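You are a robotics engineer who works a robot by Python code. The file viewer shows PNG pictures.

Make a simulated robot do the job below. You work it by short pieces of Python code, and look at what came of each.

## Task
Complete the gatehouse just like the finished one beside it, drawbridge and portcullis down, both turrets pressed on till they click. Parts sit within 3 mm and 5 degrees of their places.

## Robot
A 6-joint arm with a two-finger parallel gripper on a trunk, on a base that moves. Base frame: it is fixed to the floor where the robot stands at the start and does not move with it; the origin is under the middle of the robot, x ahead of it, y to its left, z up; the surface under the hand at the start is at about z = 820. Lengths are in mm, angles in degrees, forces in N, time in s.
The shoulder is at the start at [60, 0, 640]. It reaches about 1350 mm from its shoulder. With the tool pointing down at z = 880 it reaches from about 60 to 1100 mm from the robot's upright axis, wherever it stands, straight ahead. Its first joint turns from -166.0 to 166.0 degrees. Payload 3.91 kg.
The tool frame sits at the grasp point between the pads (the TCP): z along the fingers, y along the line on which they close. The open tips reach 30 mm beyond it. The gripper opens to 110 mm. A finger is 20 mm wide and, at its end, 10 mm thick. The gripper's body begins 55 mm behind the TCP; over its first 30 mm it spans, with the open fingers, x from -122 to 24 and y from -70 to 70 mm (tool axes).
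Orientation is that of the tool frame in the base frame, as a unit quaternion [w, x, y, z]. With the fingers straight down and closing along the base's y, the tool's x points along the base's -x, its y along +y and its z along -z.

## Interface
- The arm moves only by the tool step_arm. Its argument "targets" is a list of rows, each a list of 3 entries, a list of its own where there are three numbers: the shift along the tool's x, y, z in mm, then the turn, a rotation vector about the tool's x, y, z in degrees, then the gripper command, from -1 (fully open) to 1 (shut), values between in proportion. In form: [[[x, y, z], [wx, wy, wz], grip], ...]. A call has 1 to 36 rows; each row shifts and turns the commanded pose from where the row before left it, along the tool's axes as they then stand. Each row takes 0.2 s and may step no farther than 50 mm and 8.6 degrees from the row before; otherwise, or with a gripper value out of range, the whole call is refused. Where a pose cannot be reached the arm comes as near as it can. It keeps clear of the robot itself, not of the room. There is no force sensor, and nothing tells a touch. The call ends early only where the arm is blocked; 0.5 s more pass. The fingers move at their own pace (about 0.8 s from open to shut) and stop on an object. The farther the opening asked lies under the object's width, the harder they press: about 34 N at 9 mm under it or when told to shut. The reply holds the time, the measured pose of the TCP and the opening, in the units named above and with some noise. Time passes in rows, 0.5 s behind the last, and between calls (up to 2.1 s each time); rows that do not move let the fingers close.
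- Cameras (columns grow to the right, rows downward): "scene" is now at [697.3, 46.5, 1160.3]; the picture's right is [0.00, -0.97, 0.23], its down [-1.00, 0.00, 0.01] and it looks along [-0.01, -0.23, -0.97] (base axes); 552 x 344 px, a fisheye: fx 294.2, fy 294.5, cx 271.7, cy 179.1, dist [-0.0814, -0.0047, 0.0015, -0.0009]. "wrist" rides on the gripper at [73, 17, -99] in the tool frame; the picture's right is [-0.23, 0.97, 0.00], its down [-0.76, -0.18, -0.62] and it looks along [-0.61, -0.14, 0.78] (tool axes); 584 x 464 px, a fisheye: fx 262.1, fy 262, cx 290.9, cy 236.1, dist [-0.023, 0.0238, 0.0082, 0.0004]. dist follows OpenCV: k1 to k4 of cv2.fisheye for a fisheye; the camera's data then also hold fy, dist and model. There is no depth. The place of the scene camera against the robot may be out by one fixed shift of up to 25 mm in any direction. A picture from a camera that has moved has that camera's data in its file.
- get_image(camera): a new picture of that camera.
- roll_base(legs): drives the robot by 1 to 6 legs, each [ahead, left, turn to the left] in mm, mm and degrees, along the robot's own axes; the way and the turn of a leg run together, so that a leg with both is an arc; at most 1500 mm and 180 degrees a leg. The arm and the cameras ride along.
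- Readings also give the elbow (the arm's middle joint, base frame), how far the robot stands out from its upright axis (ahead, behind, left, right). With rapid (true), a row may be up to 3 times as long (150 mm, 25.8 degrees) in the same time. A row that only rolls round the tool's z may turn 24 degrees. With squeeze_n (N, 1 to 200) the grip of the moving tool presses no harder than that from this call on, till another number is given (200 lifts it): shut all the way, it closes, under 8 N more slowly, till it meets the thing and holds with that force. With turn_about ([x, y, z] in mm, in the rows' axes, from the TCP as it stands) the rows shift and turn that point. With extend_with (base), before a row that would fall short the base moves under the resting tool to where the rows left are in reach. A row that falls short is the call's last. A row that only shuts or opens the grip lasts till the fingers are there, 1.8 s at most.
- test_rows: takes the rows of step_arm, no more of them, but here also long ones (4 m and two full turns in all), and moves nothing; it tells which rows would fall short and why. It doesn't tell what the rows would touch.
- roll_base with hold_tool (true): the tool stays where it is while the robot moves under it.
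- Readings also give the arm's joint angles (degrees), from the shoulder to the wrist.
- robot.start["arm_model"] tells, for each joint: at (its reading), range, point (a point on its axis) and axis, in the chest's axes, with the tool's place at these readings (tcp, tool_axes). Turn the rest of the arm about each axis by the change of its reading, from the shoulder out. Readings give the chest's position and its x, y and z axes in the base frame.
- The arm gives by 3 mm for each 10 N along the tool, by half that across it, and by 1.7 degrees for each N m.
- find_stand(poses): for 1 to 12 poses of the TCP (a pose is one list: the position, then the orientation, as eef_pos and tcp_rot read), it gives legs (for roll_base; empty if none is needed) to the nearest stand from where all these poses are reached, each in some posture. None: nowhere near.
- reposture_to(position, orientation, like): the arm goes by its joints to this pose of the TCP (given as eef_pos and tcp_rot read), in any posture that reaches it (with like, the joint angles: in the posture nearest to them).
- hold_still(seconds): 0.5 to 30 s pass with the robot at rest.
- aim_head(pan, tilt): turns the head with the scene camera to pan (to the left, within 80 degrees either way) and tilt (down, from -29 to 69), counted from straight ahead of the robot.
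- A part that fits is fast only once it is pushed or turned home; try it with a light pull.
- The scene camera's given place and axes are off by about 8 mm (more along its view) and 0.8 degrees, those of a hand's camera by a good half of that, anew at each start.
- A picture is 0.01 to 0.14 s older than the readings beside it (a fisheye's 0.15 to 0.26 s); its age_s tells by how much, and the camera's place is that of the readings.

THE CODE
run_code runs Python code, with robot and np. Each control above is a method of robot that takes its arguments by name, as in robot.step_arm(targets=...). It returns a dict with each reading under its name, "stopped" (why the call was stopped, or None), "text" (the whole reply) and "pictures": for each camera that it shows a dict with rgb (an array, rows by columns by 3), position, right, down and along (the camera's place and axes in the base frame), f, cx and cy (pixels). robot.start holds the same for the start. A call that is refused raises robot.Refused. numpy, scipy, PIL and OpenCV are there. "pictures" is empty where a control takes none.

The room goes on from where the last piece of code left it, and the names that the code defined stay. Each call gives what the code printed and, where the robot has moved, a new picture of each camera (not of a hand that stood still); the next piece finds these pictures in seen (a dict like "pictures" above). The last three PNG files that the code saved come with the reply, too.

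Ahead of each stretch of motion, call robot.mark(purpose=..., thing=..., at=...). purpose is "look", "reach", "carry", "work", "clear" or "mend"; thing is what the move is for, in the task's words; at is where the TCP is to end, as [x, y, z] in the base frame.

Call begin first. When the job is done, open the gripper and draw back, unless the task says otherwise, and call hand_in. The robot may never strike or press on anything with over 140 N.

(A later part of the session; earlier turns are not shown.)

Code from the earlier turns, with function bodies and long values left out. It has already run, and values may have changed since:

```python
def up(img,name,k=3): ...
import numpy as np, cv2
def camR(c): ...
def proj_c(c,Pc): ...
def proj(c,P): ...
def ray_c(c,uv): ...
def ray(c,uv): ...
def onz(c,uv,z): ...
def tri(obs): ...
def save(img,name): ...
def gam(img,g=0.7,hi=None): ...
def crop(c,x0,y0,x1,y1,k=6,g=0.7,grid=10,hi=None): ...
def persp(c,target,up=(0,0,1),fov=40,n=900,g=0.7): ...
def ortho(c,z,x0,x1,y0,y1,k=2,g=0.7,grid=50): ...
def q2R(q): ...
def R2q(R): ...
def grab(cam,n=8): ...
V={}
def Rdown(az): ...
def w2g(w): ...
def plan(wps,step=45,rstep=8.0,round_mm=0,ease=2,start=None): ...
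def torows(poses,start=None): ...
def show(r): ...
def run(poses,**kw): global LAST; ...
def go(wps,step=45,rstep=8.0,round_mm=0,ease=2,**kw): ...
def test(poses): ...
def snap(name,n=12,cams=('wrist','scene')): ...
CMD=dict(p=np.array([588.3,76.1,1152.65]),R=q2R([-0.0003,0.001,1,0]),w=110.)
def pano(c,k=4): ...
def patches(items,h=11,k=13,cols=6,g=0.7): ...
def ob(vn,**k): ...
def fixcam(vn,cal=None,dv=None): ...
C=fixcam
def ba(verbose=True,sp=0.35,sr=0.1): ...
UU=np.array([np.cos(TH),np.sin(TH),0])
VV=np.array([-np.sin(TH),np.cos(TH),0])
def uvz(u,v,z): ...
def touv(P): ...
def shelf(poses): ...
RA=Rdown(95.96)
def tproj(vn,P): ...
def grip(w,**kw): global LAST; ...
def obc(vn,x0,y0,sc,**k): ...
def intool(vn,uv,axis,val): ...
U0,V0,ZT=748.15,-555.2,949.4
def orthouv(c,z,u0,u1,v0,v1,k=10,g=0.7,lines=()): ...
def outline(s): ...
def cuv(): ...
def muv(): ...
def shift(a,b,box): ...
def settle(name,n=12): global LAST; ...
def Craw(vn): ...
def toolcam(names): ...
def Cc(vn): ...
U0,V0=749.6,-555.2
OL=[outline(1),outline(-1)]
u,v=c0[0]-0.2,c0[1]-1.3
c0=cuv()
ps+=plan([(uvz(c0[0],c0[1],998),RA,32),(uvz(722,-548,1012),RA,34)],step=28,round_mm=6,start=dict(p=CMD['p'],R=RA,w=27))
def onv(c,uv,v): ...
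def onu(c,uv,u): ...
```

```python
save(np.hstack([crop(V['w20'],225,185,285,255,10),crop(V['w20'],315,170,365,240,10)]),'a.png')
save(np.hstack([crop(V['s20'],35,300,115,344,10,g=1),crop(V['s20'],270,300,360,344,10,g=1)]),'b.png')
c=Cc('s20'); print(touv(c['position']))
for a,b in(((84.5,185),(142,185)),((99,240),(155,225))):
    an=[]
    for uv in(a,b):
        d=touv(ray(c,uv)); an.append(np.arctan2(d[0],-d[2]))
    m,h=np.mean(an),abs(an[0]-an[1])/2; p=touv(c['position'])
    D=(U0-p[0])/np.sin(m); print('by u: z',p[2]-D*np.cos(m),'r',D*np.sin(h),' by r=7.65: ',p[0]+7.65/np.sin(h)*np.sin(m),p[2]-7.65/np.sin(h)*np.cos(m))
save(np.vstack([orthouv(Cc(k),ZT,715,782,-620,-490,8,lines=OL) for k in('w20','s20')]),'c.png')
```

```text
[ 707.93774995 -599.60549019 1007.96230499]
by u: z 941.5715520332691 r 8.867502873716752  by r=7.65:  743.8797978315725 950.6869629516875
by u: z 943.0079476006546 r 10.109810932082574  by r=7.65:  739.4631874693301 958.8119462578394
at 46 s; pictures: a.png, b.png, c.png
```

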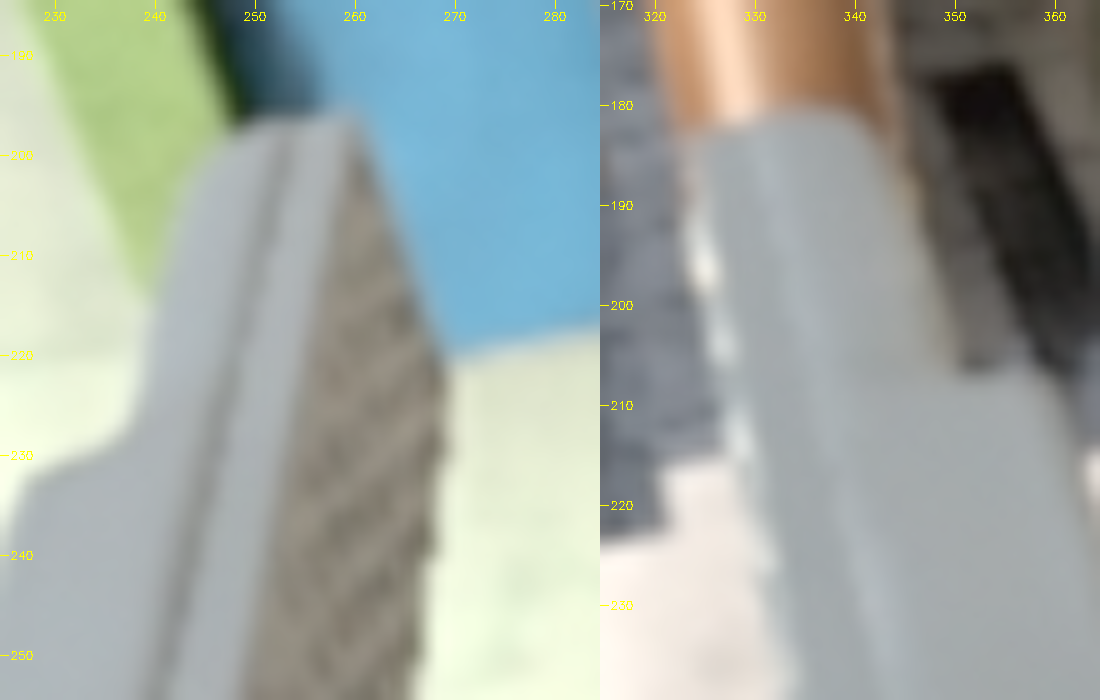

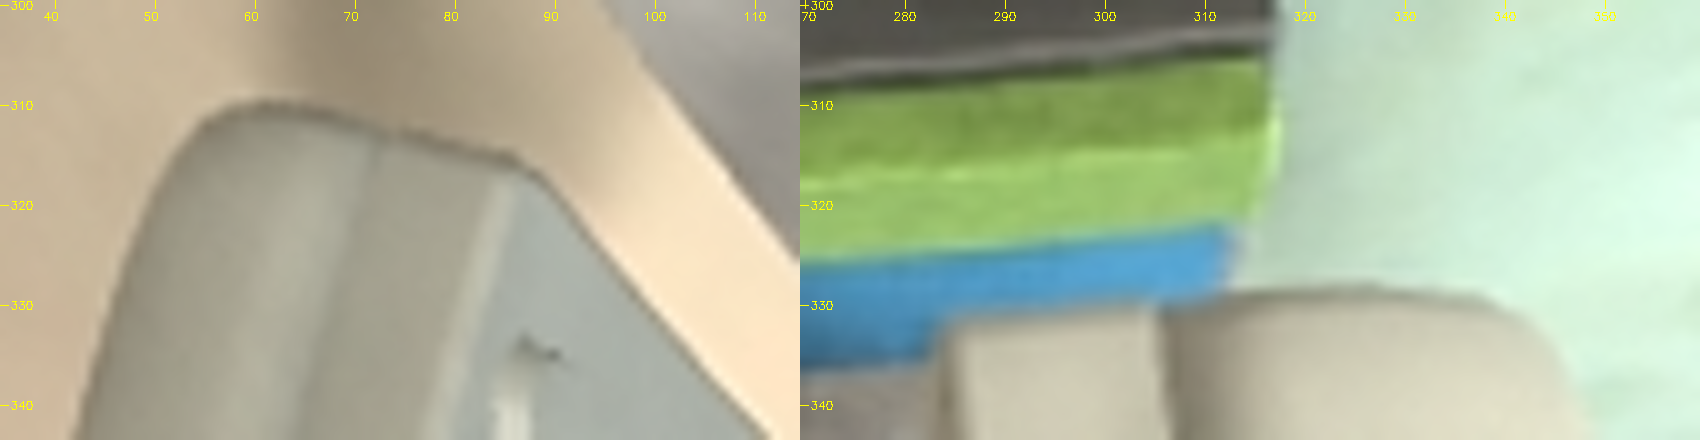

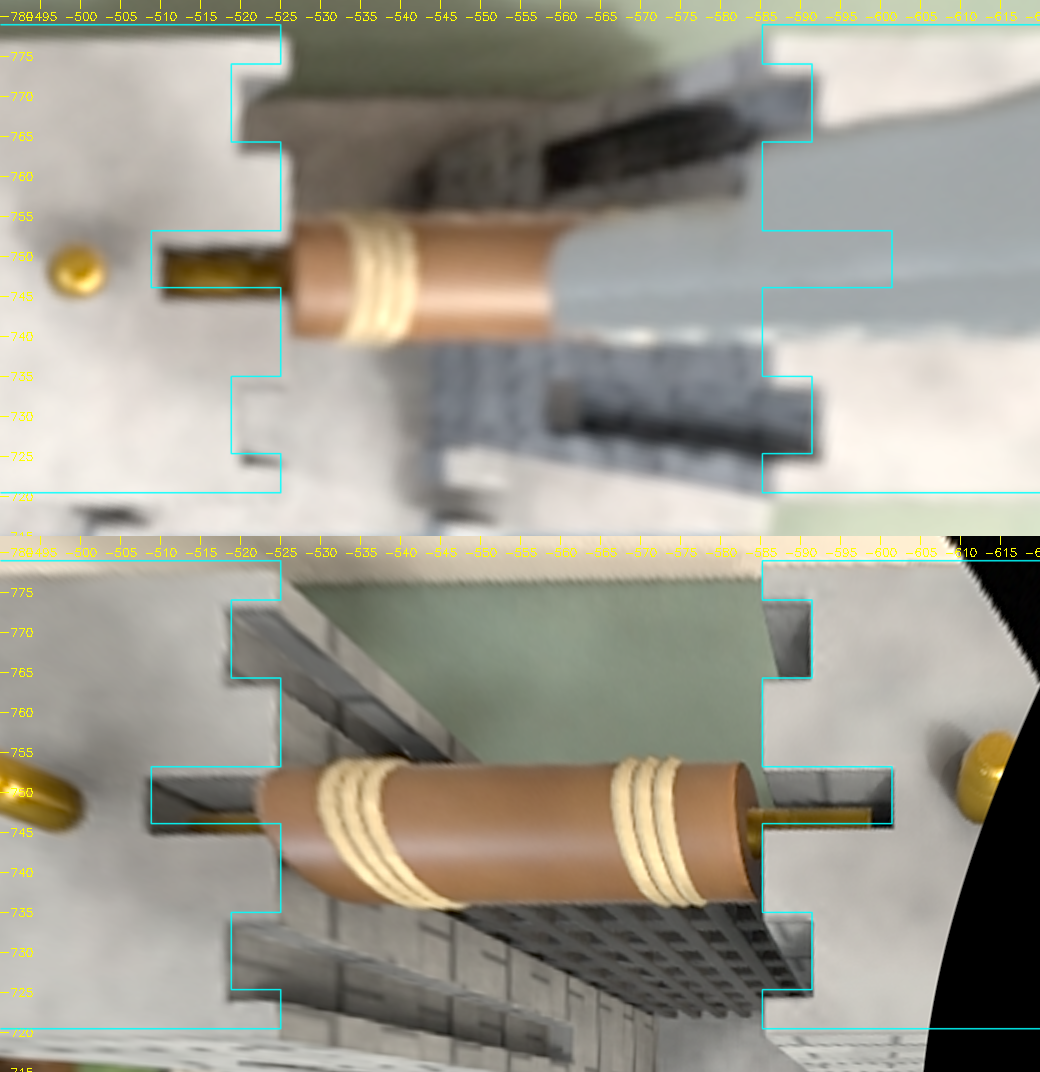

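```python
def tl(P,vn): c=V[vn]['cmd']; return c['R'].T@(P-c['p'])
P,res=tri([(Cc('w20'),(270,222.5)),(Cc('s20'),(283.3,331.2))]); print('L- corner',np.round(tl(P,'w20'),1),res)
def intoolc(vn,uv,axis,val):
    c=Cc(vn); o=c['Rt'].T@(c['position']-c['tcp']); d=c['Rt'].T@ray(c,uv); return o+d*(val-o[axis])/d[axis]
for x in(8,9,10): print(x,'L+',np.round(intoolc('w20',(259.7,195.3),0,x),1),'R+',np.round(intoolc('w20',(324,183.3),0,x),1),'L-',np.round(intoolc('w20',(270,222.5),0,-x),1),'sL',np.round(intoolc('s20',(283.3,331.2),0,-x),1),'sR',np.round(intoolc('s20',(87.5,315.5),0,-x),1))
print('step',np.round(intoolc('w20',(350,206.7),0,10),1),np.round(intoolc('w20',(359,206),0,10),1))
save(np.hstack([orthouv(C(k),895.2,615,745,145,240,6) for k in('w5','s1','w16')]),'a.png')
```

```text
L- corner [-10.9 -17.2  26.2] [array([-0.4,  0.1]), array([-1.6, -0.2])]
8 L+ [  8.  -17.6  27.1] R+ [ 8.  18.5 25.9] L- [ -8.  -15.8  22.1] sL [ -8.  -17.7  27.7] sR [-8.  19.9 27.8]
9 L+ [  9.  -17.1  25.2] R+ [ 9.  18.5 24. ] L- [ -9.  -16.2  23.5] sL [ -9.  -17.6  27.2] sR [-9.  19.1 27.3]
10 L+ [ 10.  -16.6  23.3] R+ [10.  18.5 22.1] L- [-10.  -16.6  25. ] sL [-10.  -17.5  26.6] sR [-10.   18.3  26.8]
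step [10.  27.6 -3.8] [10.  31.6 -4.5]
at 46 s; pictures: a.png
```

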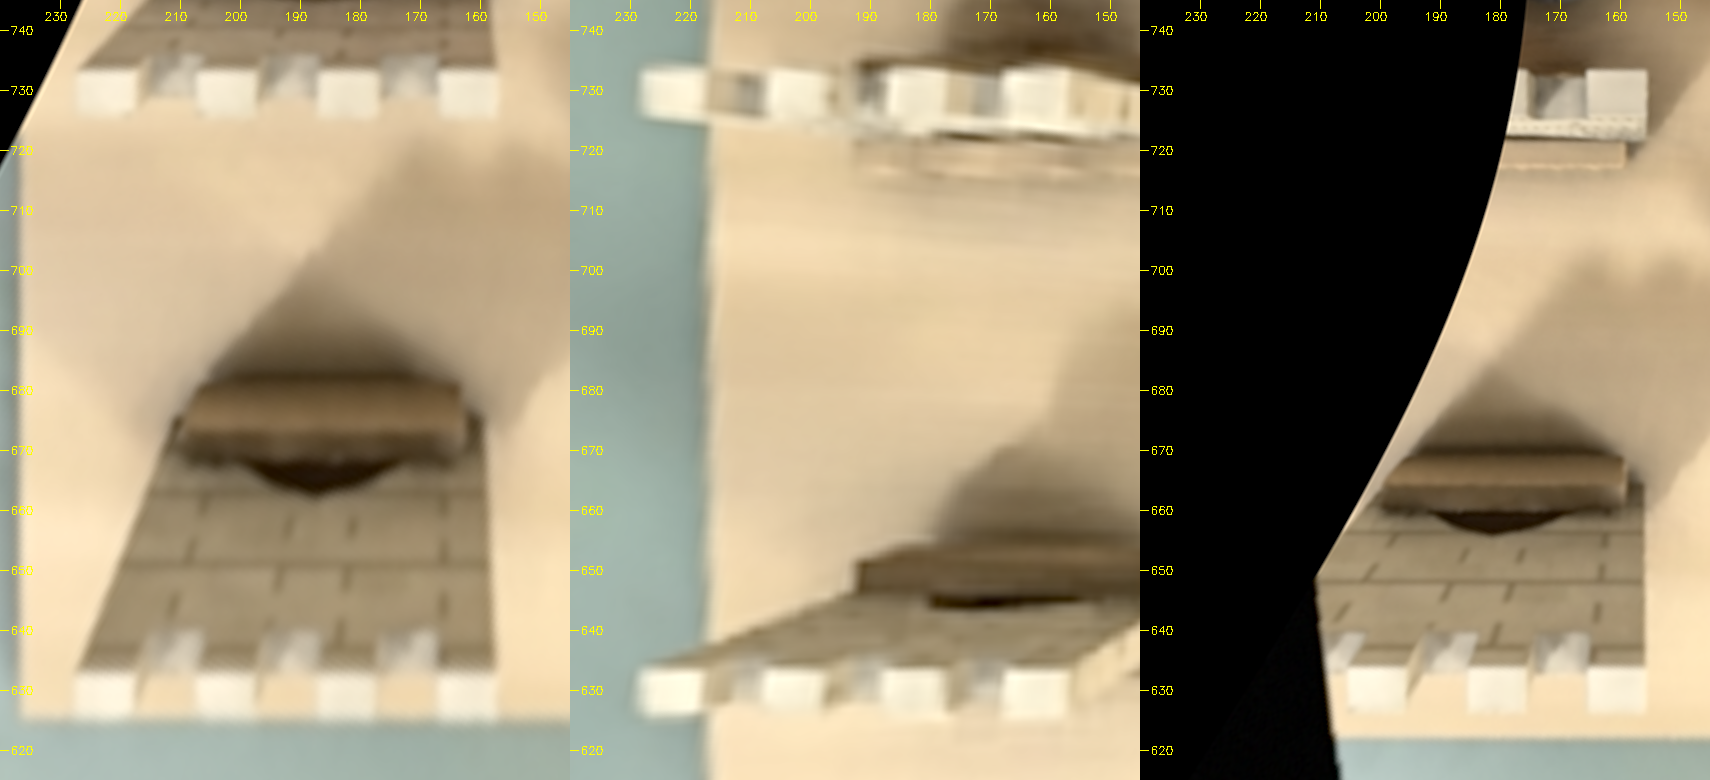

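```python
robot.mark(purpose="reach",thing="rear wall",at=uvz(730.6,191.6,912).tolist())
ps=plan([(uvz(612,-390,1005),RA,30),(uvz(612,-110,1000),RA,28),(uvz(726,175,965),RA,24),(uvz(730.6,191.6,945),RA,24),(uvz(730.6,191.6,912),RA,22)],step=48,round_mm=12,ease=3)
print(len(ps),shelf(ps),np.round([touv(q[0]) for q in ps]).tolist())
run(ps+[ps[-1]]); snap('21')
save(orthouv(Cc('w21'),895.2,705,755,140,240,10),'a.png')
```

```text
21 95.4 [[715.0, -538.0, 1012.0], [702.0, -519.0, 1011.0], [682.0, -491.0, 1009.0], [655.0, -452.0, 1008.0], [629.0, -414.0, 1006.0], [612.0, -372.0, 1005.0], [612.0, -326.0, 1004.0], [612.0, -279.0, 1003.0], [612.0, -232.0, 1002.0], [612.0, -186.0, 1001.0], [612.0, -139.0, 1001.0], [619.0, -94.0, 998.0], [636.0, -50.0, 993.0], [653.0, -7.0, 987.0], [670.0, 36.0, 982.0], [688.0, 79.0, 977.0], [705.0, 122.0, 972.0], [722.0, 165.0, 965.0], [730.0, 188.0, 946.0], [731.0, 191.0, 924.0], [731.0, 192.0, 912.0]]
t 51.7 pos [705.7 265.3 914.4] err [-1.1 -1.1  2.4] rot err [ 0.07  0.25 -0.21] w 22.0 J [-22.3, 10.5, 0.0, 94.0, 0.0, 75.4, 106.6] stopped None
at 52 s; pictures: scene, wrist, a.png
```

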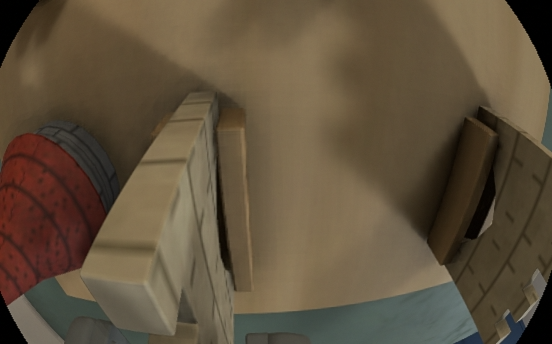

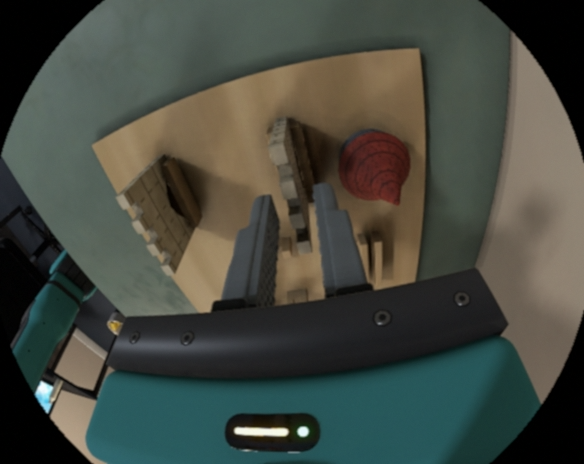

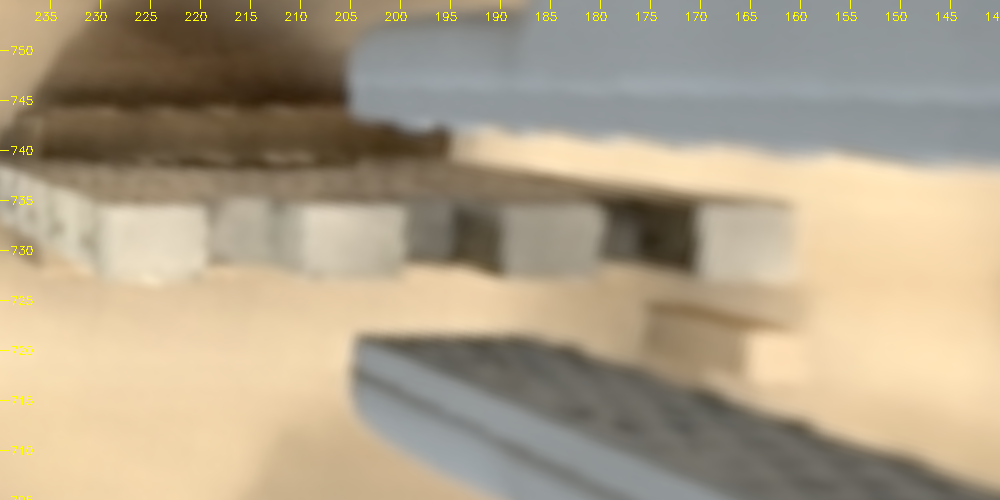

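```python
save(np.hstack([crop(V['s21'],70,230,200,344,7),crop(V['w21'],255,105,355,265,5)[:798]]),'a.png')
cw,cs=Cc('w21'),Cc('s21')
for nm,uvw,uvs in(('rear',proj(cw,uvz(734.8,160.5,895.2)),(83,277)),('front',proj(cw,uvz(726.8,160.3,895.2)),(150,283))):
    P,res=tri([(cw,uvw),(cs,uvs)]); print(nm,np.round(touv(P),1),res)
print('bottom right',[np.round(touv(onz(cs,uv,830.2)),1) for uv in((190,92),(217,92))])
```

```text
rear [734.2 159.  893.2] [array([-0.7, -0.3]), array([-4.3, -0.9])]
front [726.2 158.6 893.2] [array([-0.5, -0.1]), array([-3.5, -0.6])]
bottom right [array([733.6, 158.1, 830.2]), array([726. , 158.7, 830.2])]
at 52 s; pictures: a.png
```

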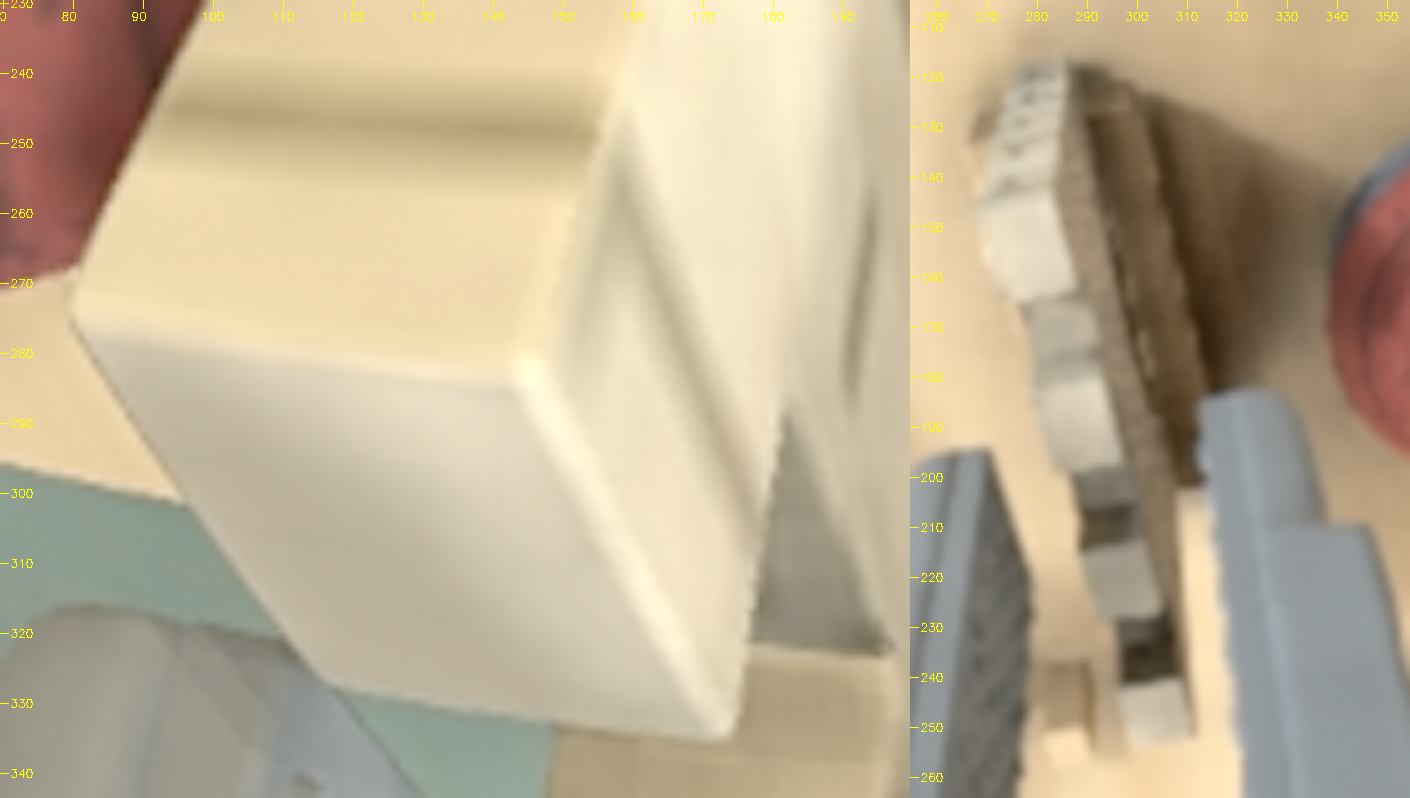

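```python
robot.mark(purpose="reach",thing="rear wall",at=uvz(730.2,194.6,909.6).tolist())
p=uvz(730.2,194.6,909.6)
run([(p,RA,19),(p,RA,15)]); grip(0); settle('22')
save(np.hstack([crop(V['s22'],70,70,260,344,3,grid=20),crop(V['w22'],245,100,355,265,5)[:822]]),'a.png')
```

```text
t 52.3 pos [704.7 267.  910.9] err [-1.3 -2.4  1.3] rot err [-0.01  0.16 -0.21] w 14.7 J [-22.5, 10.5, 0.0, 94.3, -0.1, 75.1, 106.8] stopped None
t 52.9 pos [704.9 267.5 911. ] err [-1.1 -1.9  1.4] rot err [-0.02  0.32 -0.21] w 6.9 J [-22.6, 10.6, 0.0, 94.2, -0.1, 75.2, 106.8] stopped None
t 53.4 pos [704.9 267.5 911. ] err [-1.1 -1.9  1.4] rot err [-0.02  0.32 -0.12] w 6.9 J [-22.6, 10.6, 0.0, 94.2, -0.1, 75.2, 106.8] stopped None
at 53 s; pictures: scene, wrist, a.png
```

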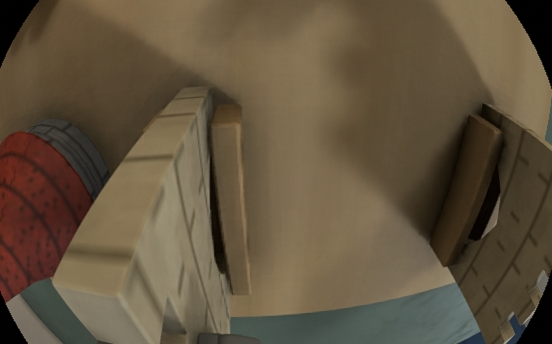

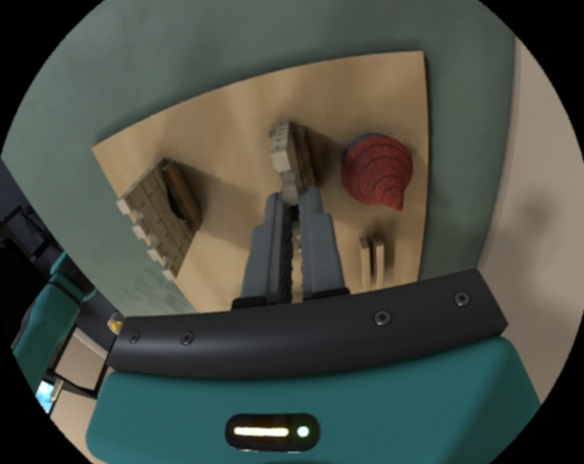

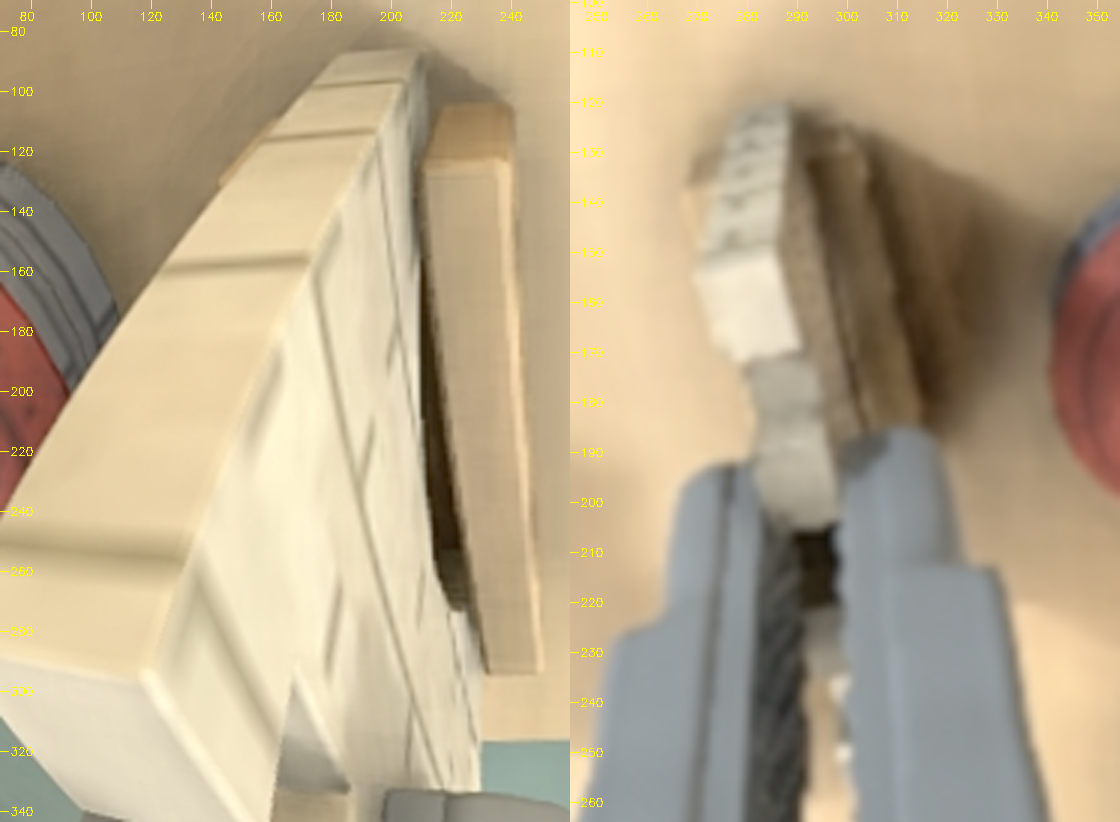

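```python
robot.mark(purpose="carry",thing="rear wall",at=uvz(U0+19.45,V0,976).tolist())
ps=plan([(uvz(730.2,194.6,965),RA,0),(uvz(690,70,1015),RA,0),(uvz(612,-110,1030),RA,0),(uvz(612,-385,1038),RA,0),(uvz(685,-545,1041),RA,0),(uvz(U0+15,V0+0.6,1041),RA,0),(uvz(U0+18.9,V0+0.6,1033),RA,0)],step=44,round_mm=11,ease=3)
print(len(ps),shelf(ps),np.round([touv(q[0]) for q in ps]).tolist())
run(ps+[ps[-1]]*2); snap('23')
save(np.vstack([orthouv(Cc(k),ZT,745,790,-620,-490,10,lines=OL) for k in('w23','s23')]),'a.png')
save(np.hstack([crop(V['w23'],255,95,315,175,10),crop(V['s23'],160,50,240,130,10)]),'b.png')
```

```text
25 66.0 [[730.0, 195.0, 920.0], [730.0, 195.0, 941.0], [727.0, 186.0, 967.0], [716.0, 150.0, 983.0], [704.0, 112.0, 998.0], [691.0, 74.0, 1013.0], [675.0, 36.0, 1018.0], [658.0, -3.0, 1021.0], [642.0, -42.0, 1024.0], [625.0, -81.0, 1028.0], [612.0, -120.0, 1030.0], [612.0, -163.0, 1032.0], [612.0, -205.0, 1033.0], [612.0, -247.0, 1034.0], [612.0, -290.0, 1035.0], [612.0, -332.0, 1036.0], [612.0, -374.0, 1038.0], [625.0, -414.0, 1039.0], [643.0, -453.0, 1039.0], [660.0, -491.0, 1040.0], [678.0, -529.0, 1041.0], [710.0, -548.0, 1041.0], [742.0, -552.0, 1041.0], [761.0, -554.0, 1038.0], [769.0, -555.0, 1033.0]]
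t 59.7 pos [ 821.  -473.5 1032.9] err [-0.9 -1.7 -0.1] rot err [ 0.07  0.25 -0.12] w 6.9 J [31.9, 32.2, 0.0, 49.3, -0.1, 98.4, 52.3] stopped None
at 60 s; pictures: scene, wrist, a.png, b.png
```

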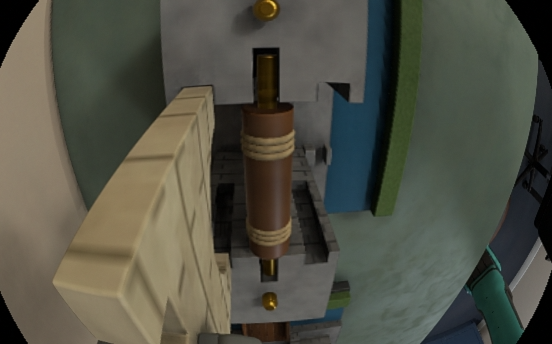

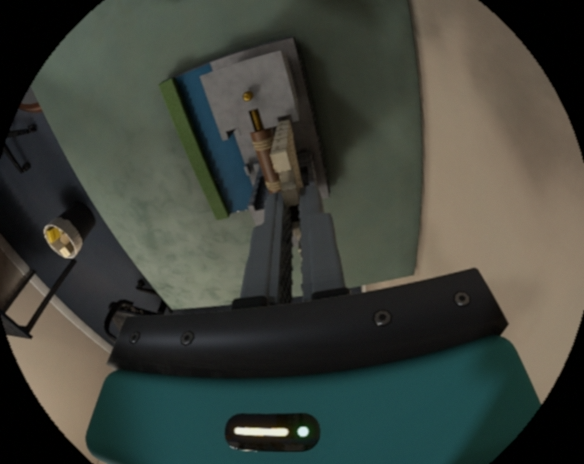

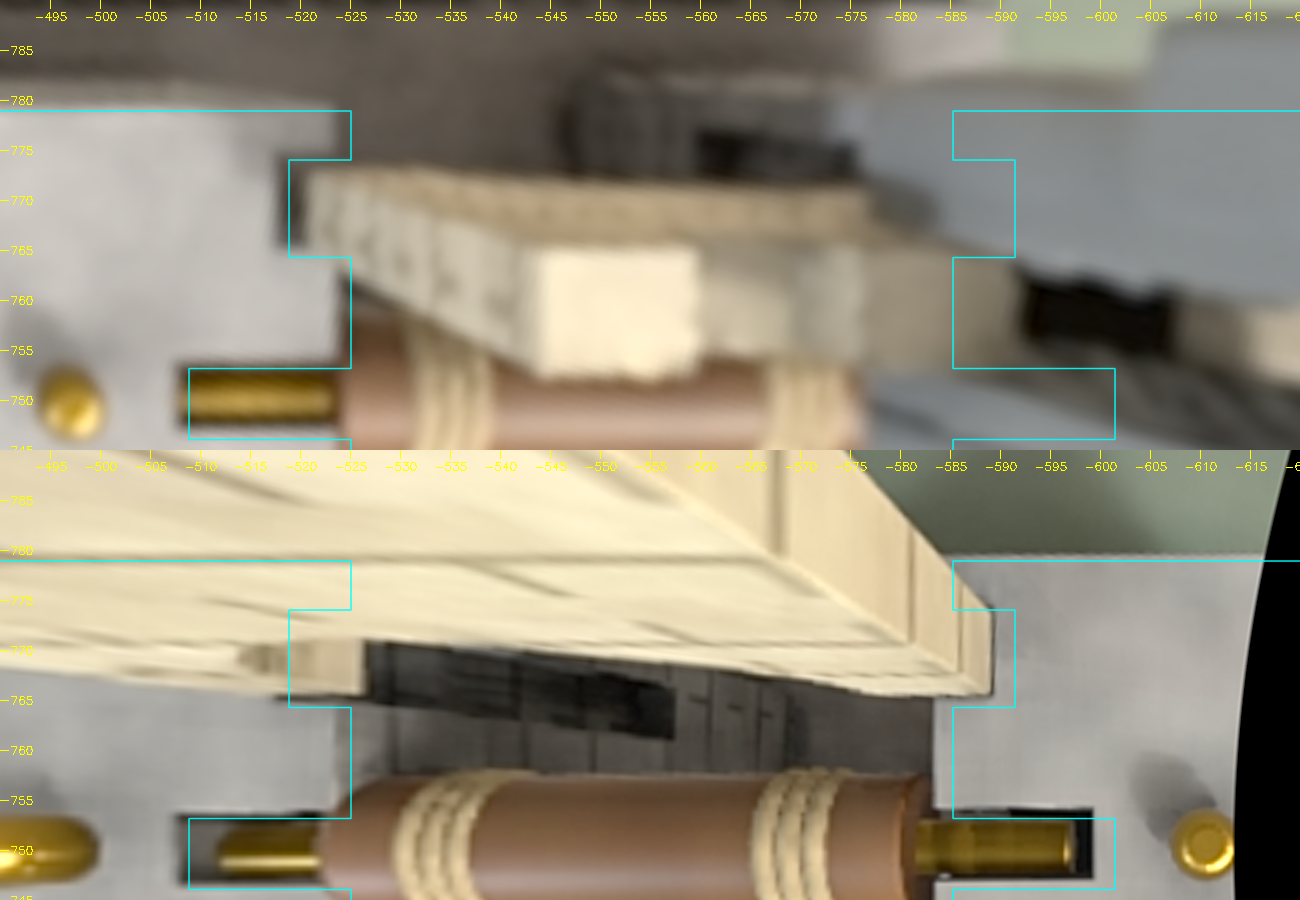

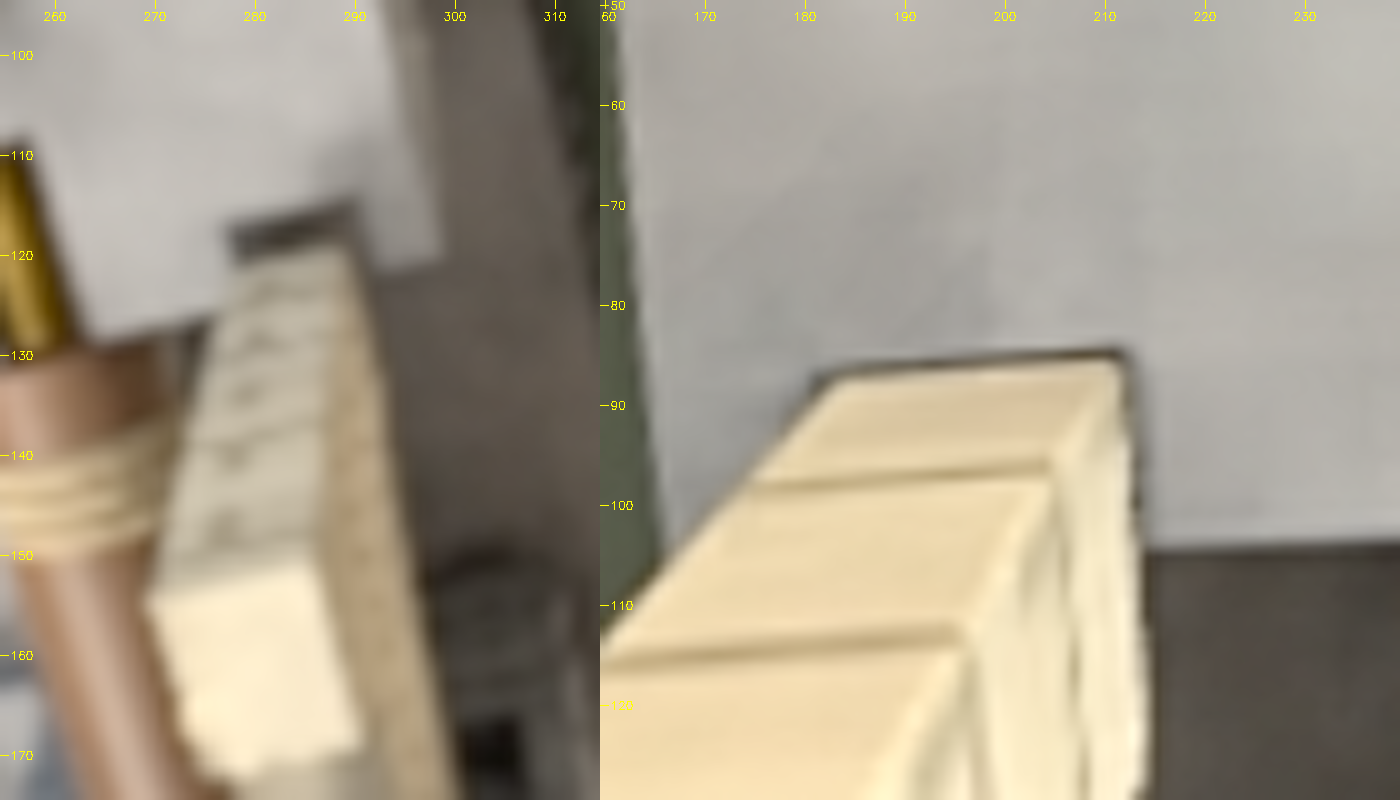

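```python
c0=cuv(); u,v=c0[0]+0.7,c0[1]+1.2
ps=[(uvz(u,v,c0[2]-0.3),RA,0)]+plan([(uvz(u,v,c0[2]-8.5),RA,0)],step=3,ease=0,start=dict(p=uvz(u,v,c0[2]-0.3),R=RA,w=0))
run(ps+[ps[-1]]*2); snap('24')
save(np.vstack([orthouv(Cc(k),ZT,745,790,-620,-490,10,lines=OL) for k in('w24','s24')]),'a.png')
save(np.hstack([crop(V['w24'],255,95,315,175,10),crop(V['s24'],160,50,240,130,10)]),'b.png')
```

```text
t 61.0 pos [ 821.1 -471.7 1024.6] err [-1.4 -1.2  0.1] rot err [ 0.07  0.25 -0.12] w 6.9 J [31.8, 31.9, 0.0, 50.7, -0.1, 97.2, 52.4] stopped None
at 61 s; pictures: scene, wrist, a.png, b.png
```

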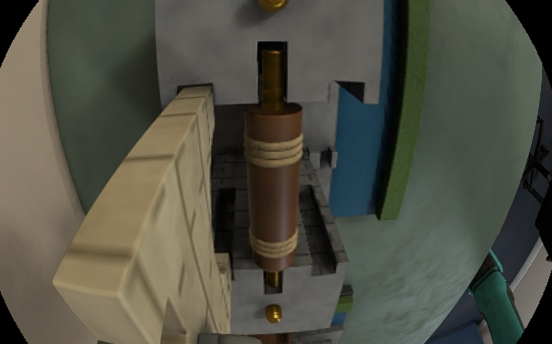

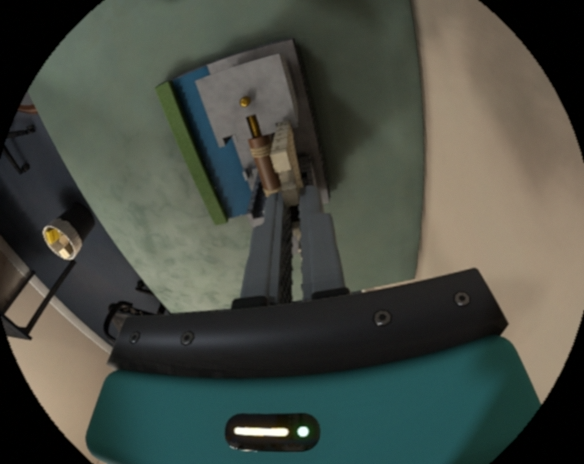

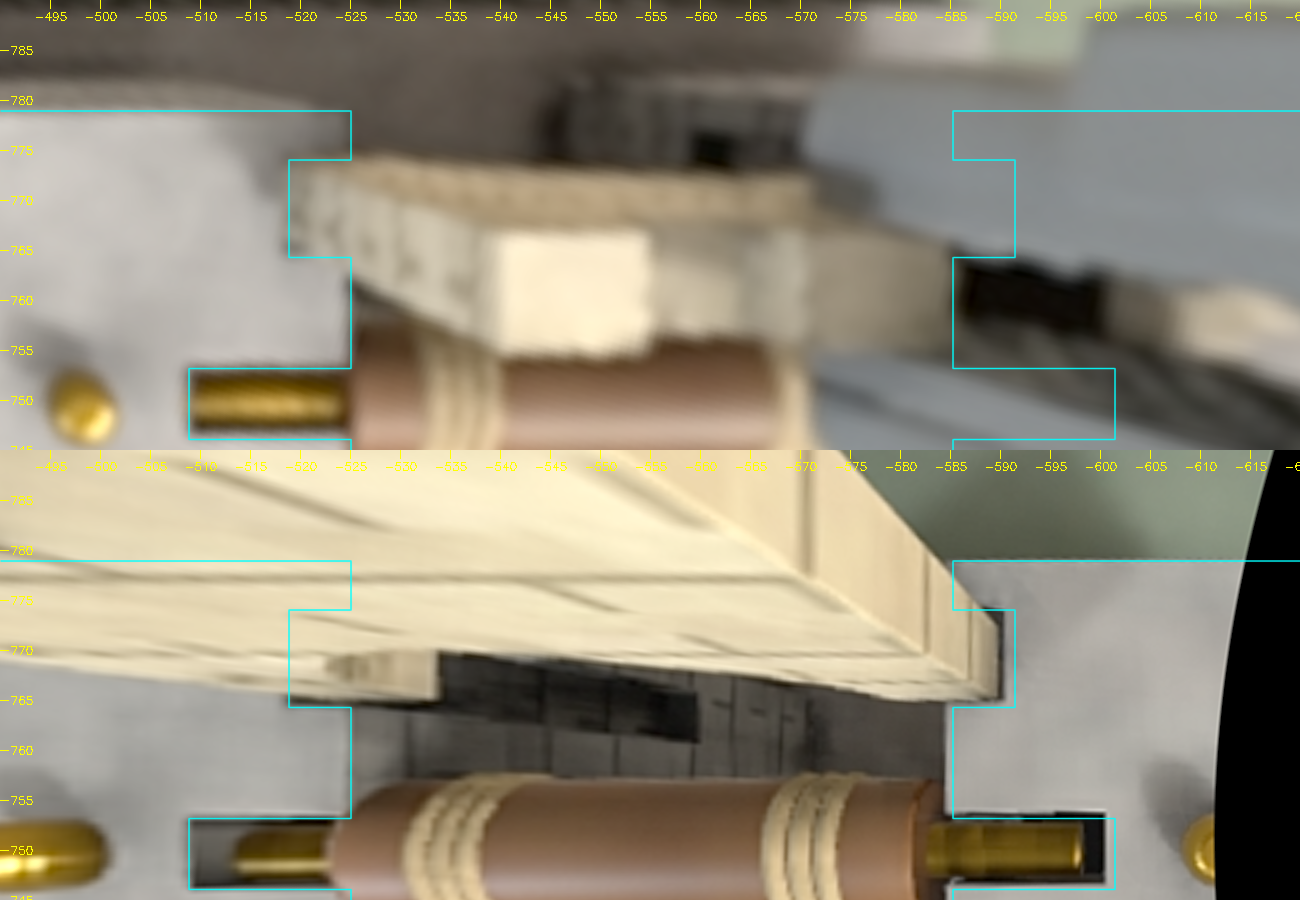

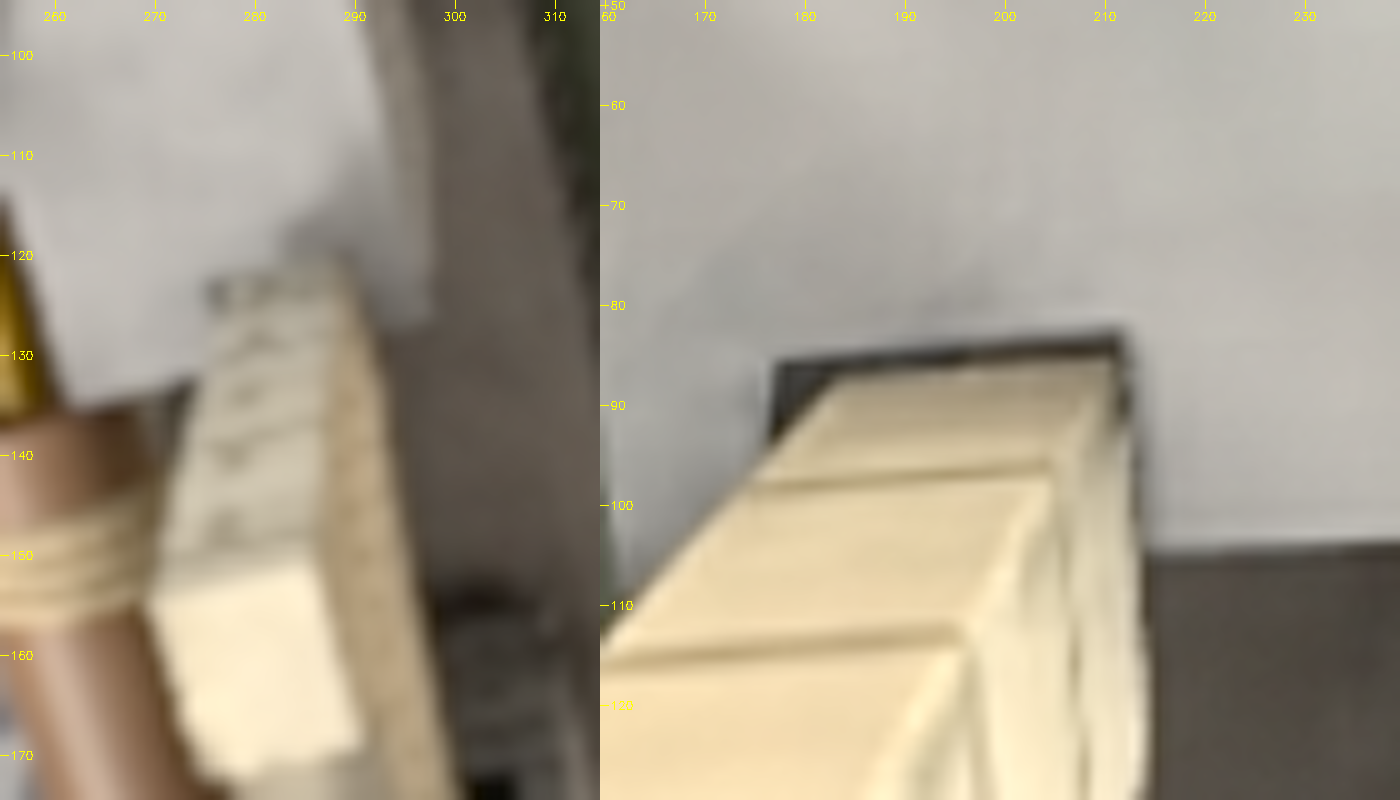

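```python
c0=cuv()
ps=plan([(uvz(c0[0]+0.2,c0[1]-0.3,976.0),RA,0)],step=12,ease=2)
run(ps+[ps[-1]]); snap('25')
save(np.hstack([crop(V['w25'],220,110,360,290,5,grid=20),crop(V['s25'],0,44,400,344,3,grid=20)]),'b.png')
print([np.round(intoolc('w25',uv,1,y),1) for uv,y in(((269,153.8),-3.6),)])
```

```text
t 63.0 pos [ 819.6 -472.5  976.9] err [-3.1 -1.7  0.9] rot err [ 0.07  0.25 -0.21] w 6.9 J [31.8, 30.9, 0.0, 57.5, -0.1, 91.5, 52.4] stopped None
[array([34.7, -3.6, 15.4])]
at 63 s; pictures: scene, wrist, b.png
```

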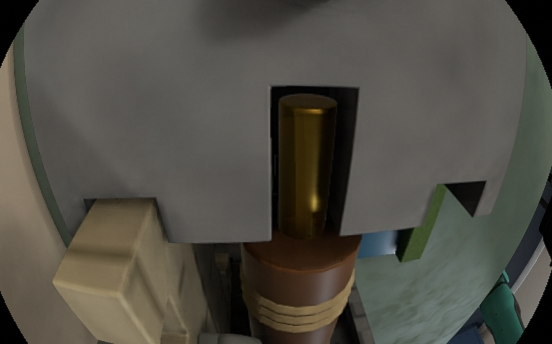

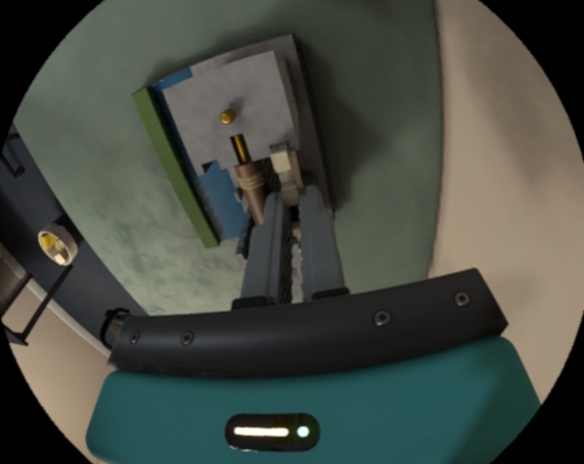

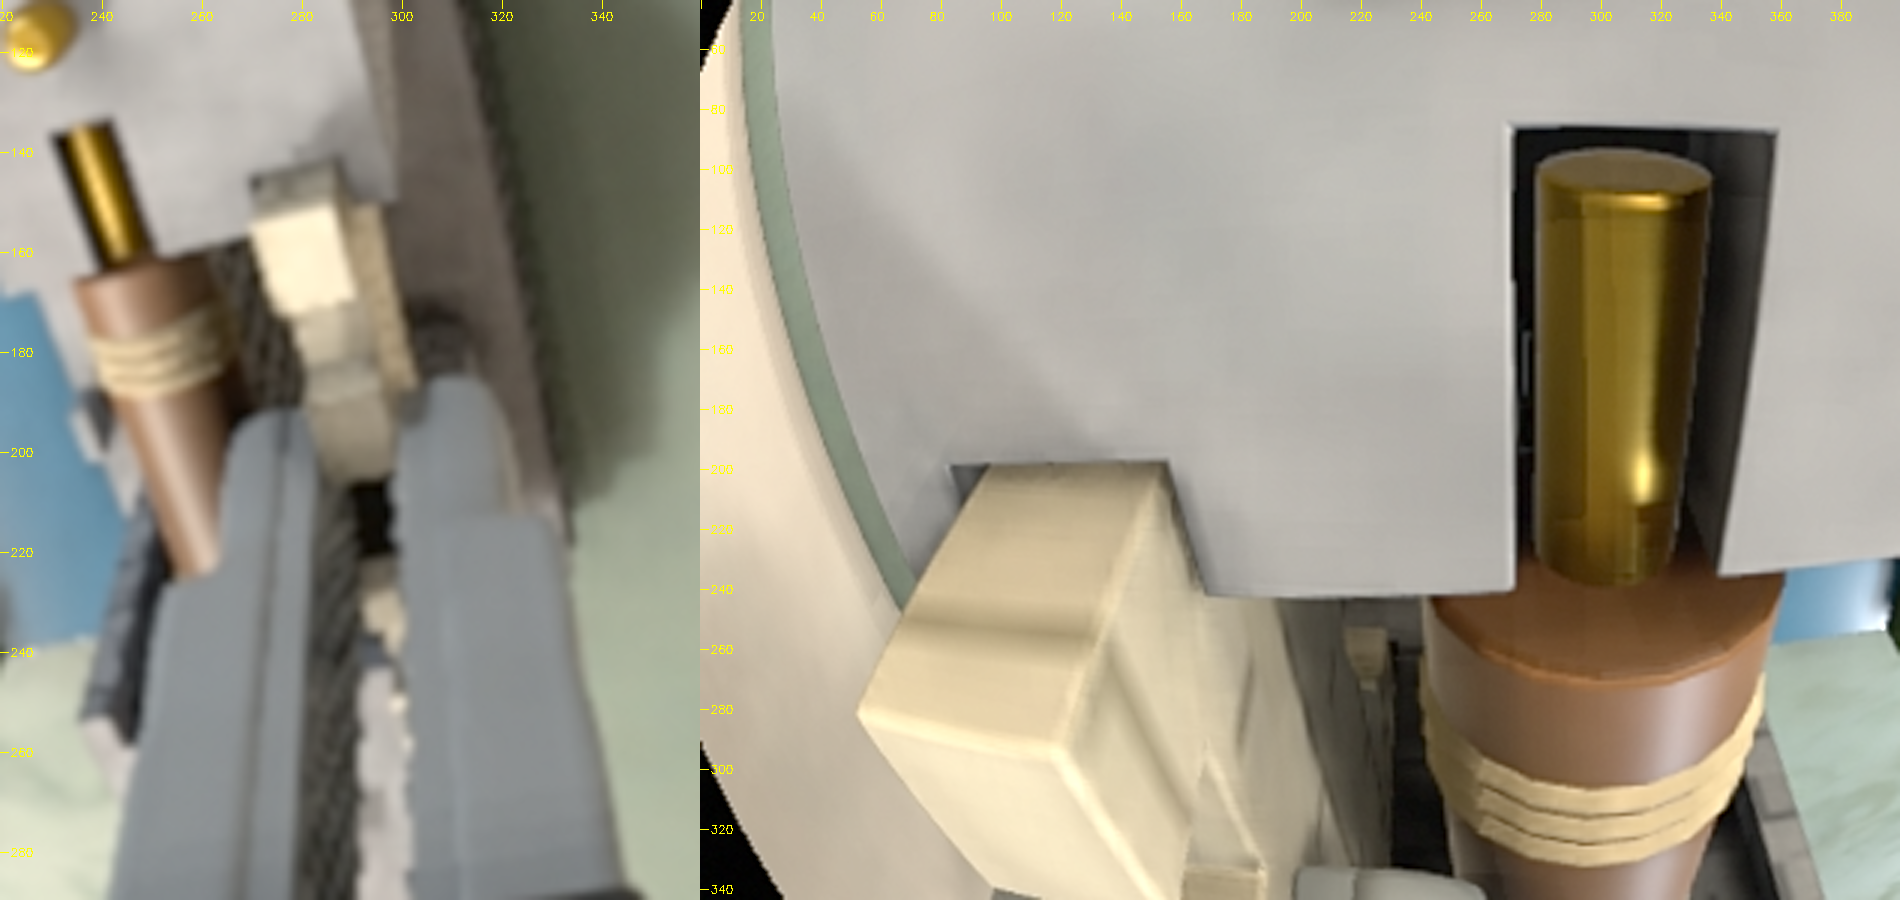

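```python
robot.mark(purpose="clear",thing="rear wall",at=uvz(765,-554,1005).tolist())
c0=cuv(); grip(13)
ps=plan([(uvz(c0[0],c0[1],1008),RA,15),(uvz(735,-545,1015),RA,20)],step=25,round_mm=5,ease=1)
run(ps+[ps[-1]]); snap('26')
save(crop(V['s26'],0,0,400,344,3,grid=20),'a.png')
robot.mark(purpose="reach",thing="front wall",at=uvz(630.6,194.6,909.6).tolist())
ps=plan([(uvz(612,-390,1005),RA,22),(uvz(612,-110,1000),RA,22),(uvz(629,178,962),RA,22),(uvz(630.6,194.6,940),RA,22),(uvz(630.6,194.6,909.6),RA,20)],step=48,round_mm=11,ease=3)
print(len(ps),shelf(ps),np.round([touv(q[0]) for q in ps]).tolist())
run(ps+[ps[-1]]*2); snap('27')
save(orthouv(Cc('w27'),893.2,605,655,140,240,10),'b.png')
save(crop(V['s27'],30,70,260,344,4,grid=20),'c.png')
```

```text
t 63.5 pos [ 819.8 -472.4  977.4] err [-2.9 -1.6  1.4] rot err [ 0.07  0.25 -0.12] w 12.8 J [31.8, 30.9, 0.0, 57.3, -0.1, 91.6, 52.4] stopped None
t 65.1 pos [ 787.1 -467.5 1014.8] err [-0.5 -1.8 -0.2] rot err [ 0.15  0.33 -0.28] w 19.6 J [32.8, 27.5, 0.0, 58.9, 0.0, 93.6, 51.5] stopped None
21 92.6 [[728.0, -536.0, 1014.0], [714.0, -518.0, 1013.0], [692.0, -491.0, 1012.0], [664.0, -455.0, 1009.0], [635.0, -419.0, 1007.0], [613.0, -381.0, 1005.0], [612.0, -335.0, 1004.0], [612.0, -289.0, 1003.0], [612.0, -243.0, 1002.0], [612.0, -198.0, 1002.0], [612.0, -152.0, 1001.0], [612.0, -106.0, 999.0], [615.0, -60.0, 993.0], [618.0, -15.0, 987.0], [620.0, 31.0, 981.0], [623.0, 76.0, 975.0], [626.0, 122.0, 969.0], [628.0, 167.0, 963.0], [630.0, 191.0, 943.0], [631.0, 194.0, 921.0], [631.0, 195.0, 910.0]]
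t 71.1 pos [606.6 257.5 911.1] err [-0.4 -1.5  1.5] rot err [-0.25  0.07 -0.12] w 19.6 J [-25.3, 1.7, 0.0, 105.0, -0.1, 73.2, 109.6] stopped None
at 71 s; pictures: scene, wrist, a.png, b.png, c.png
```

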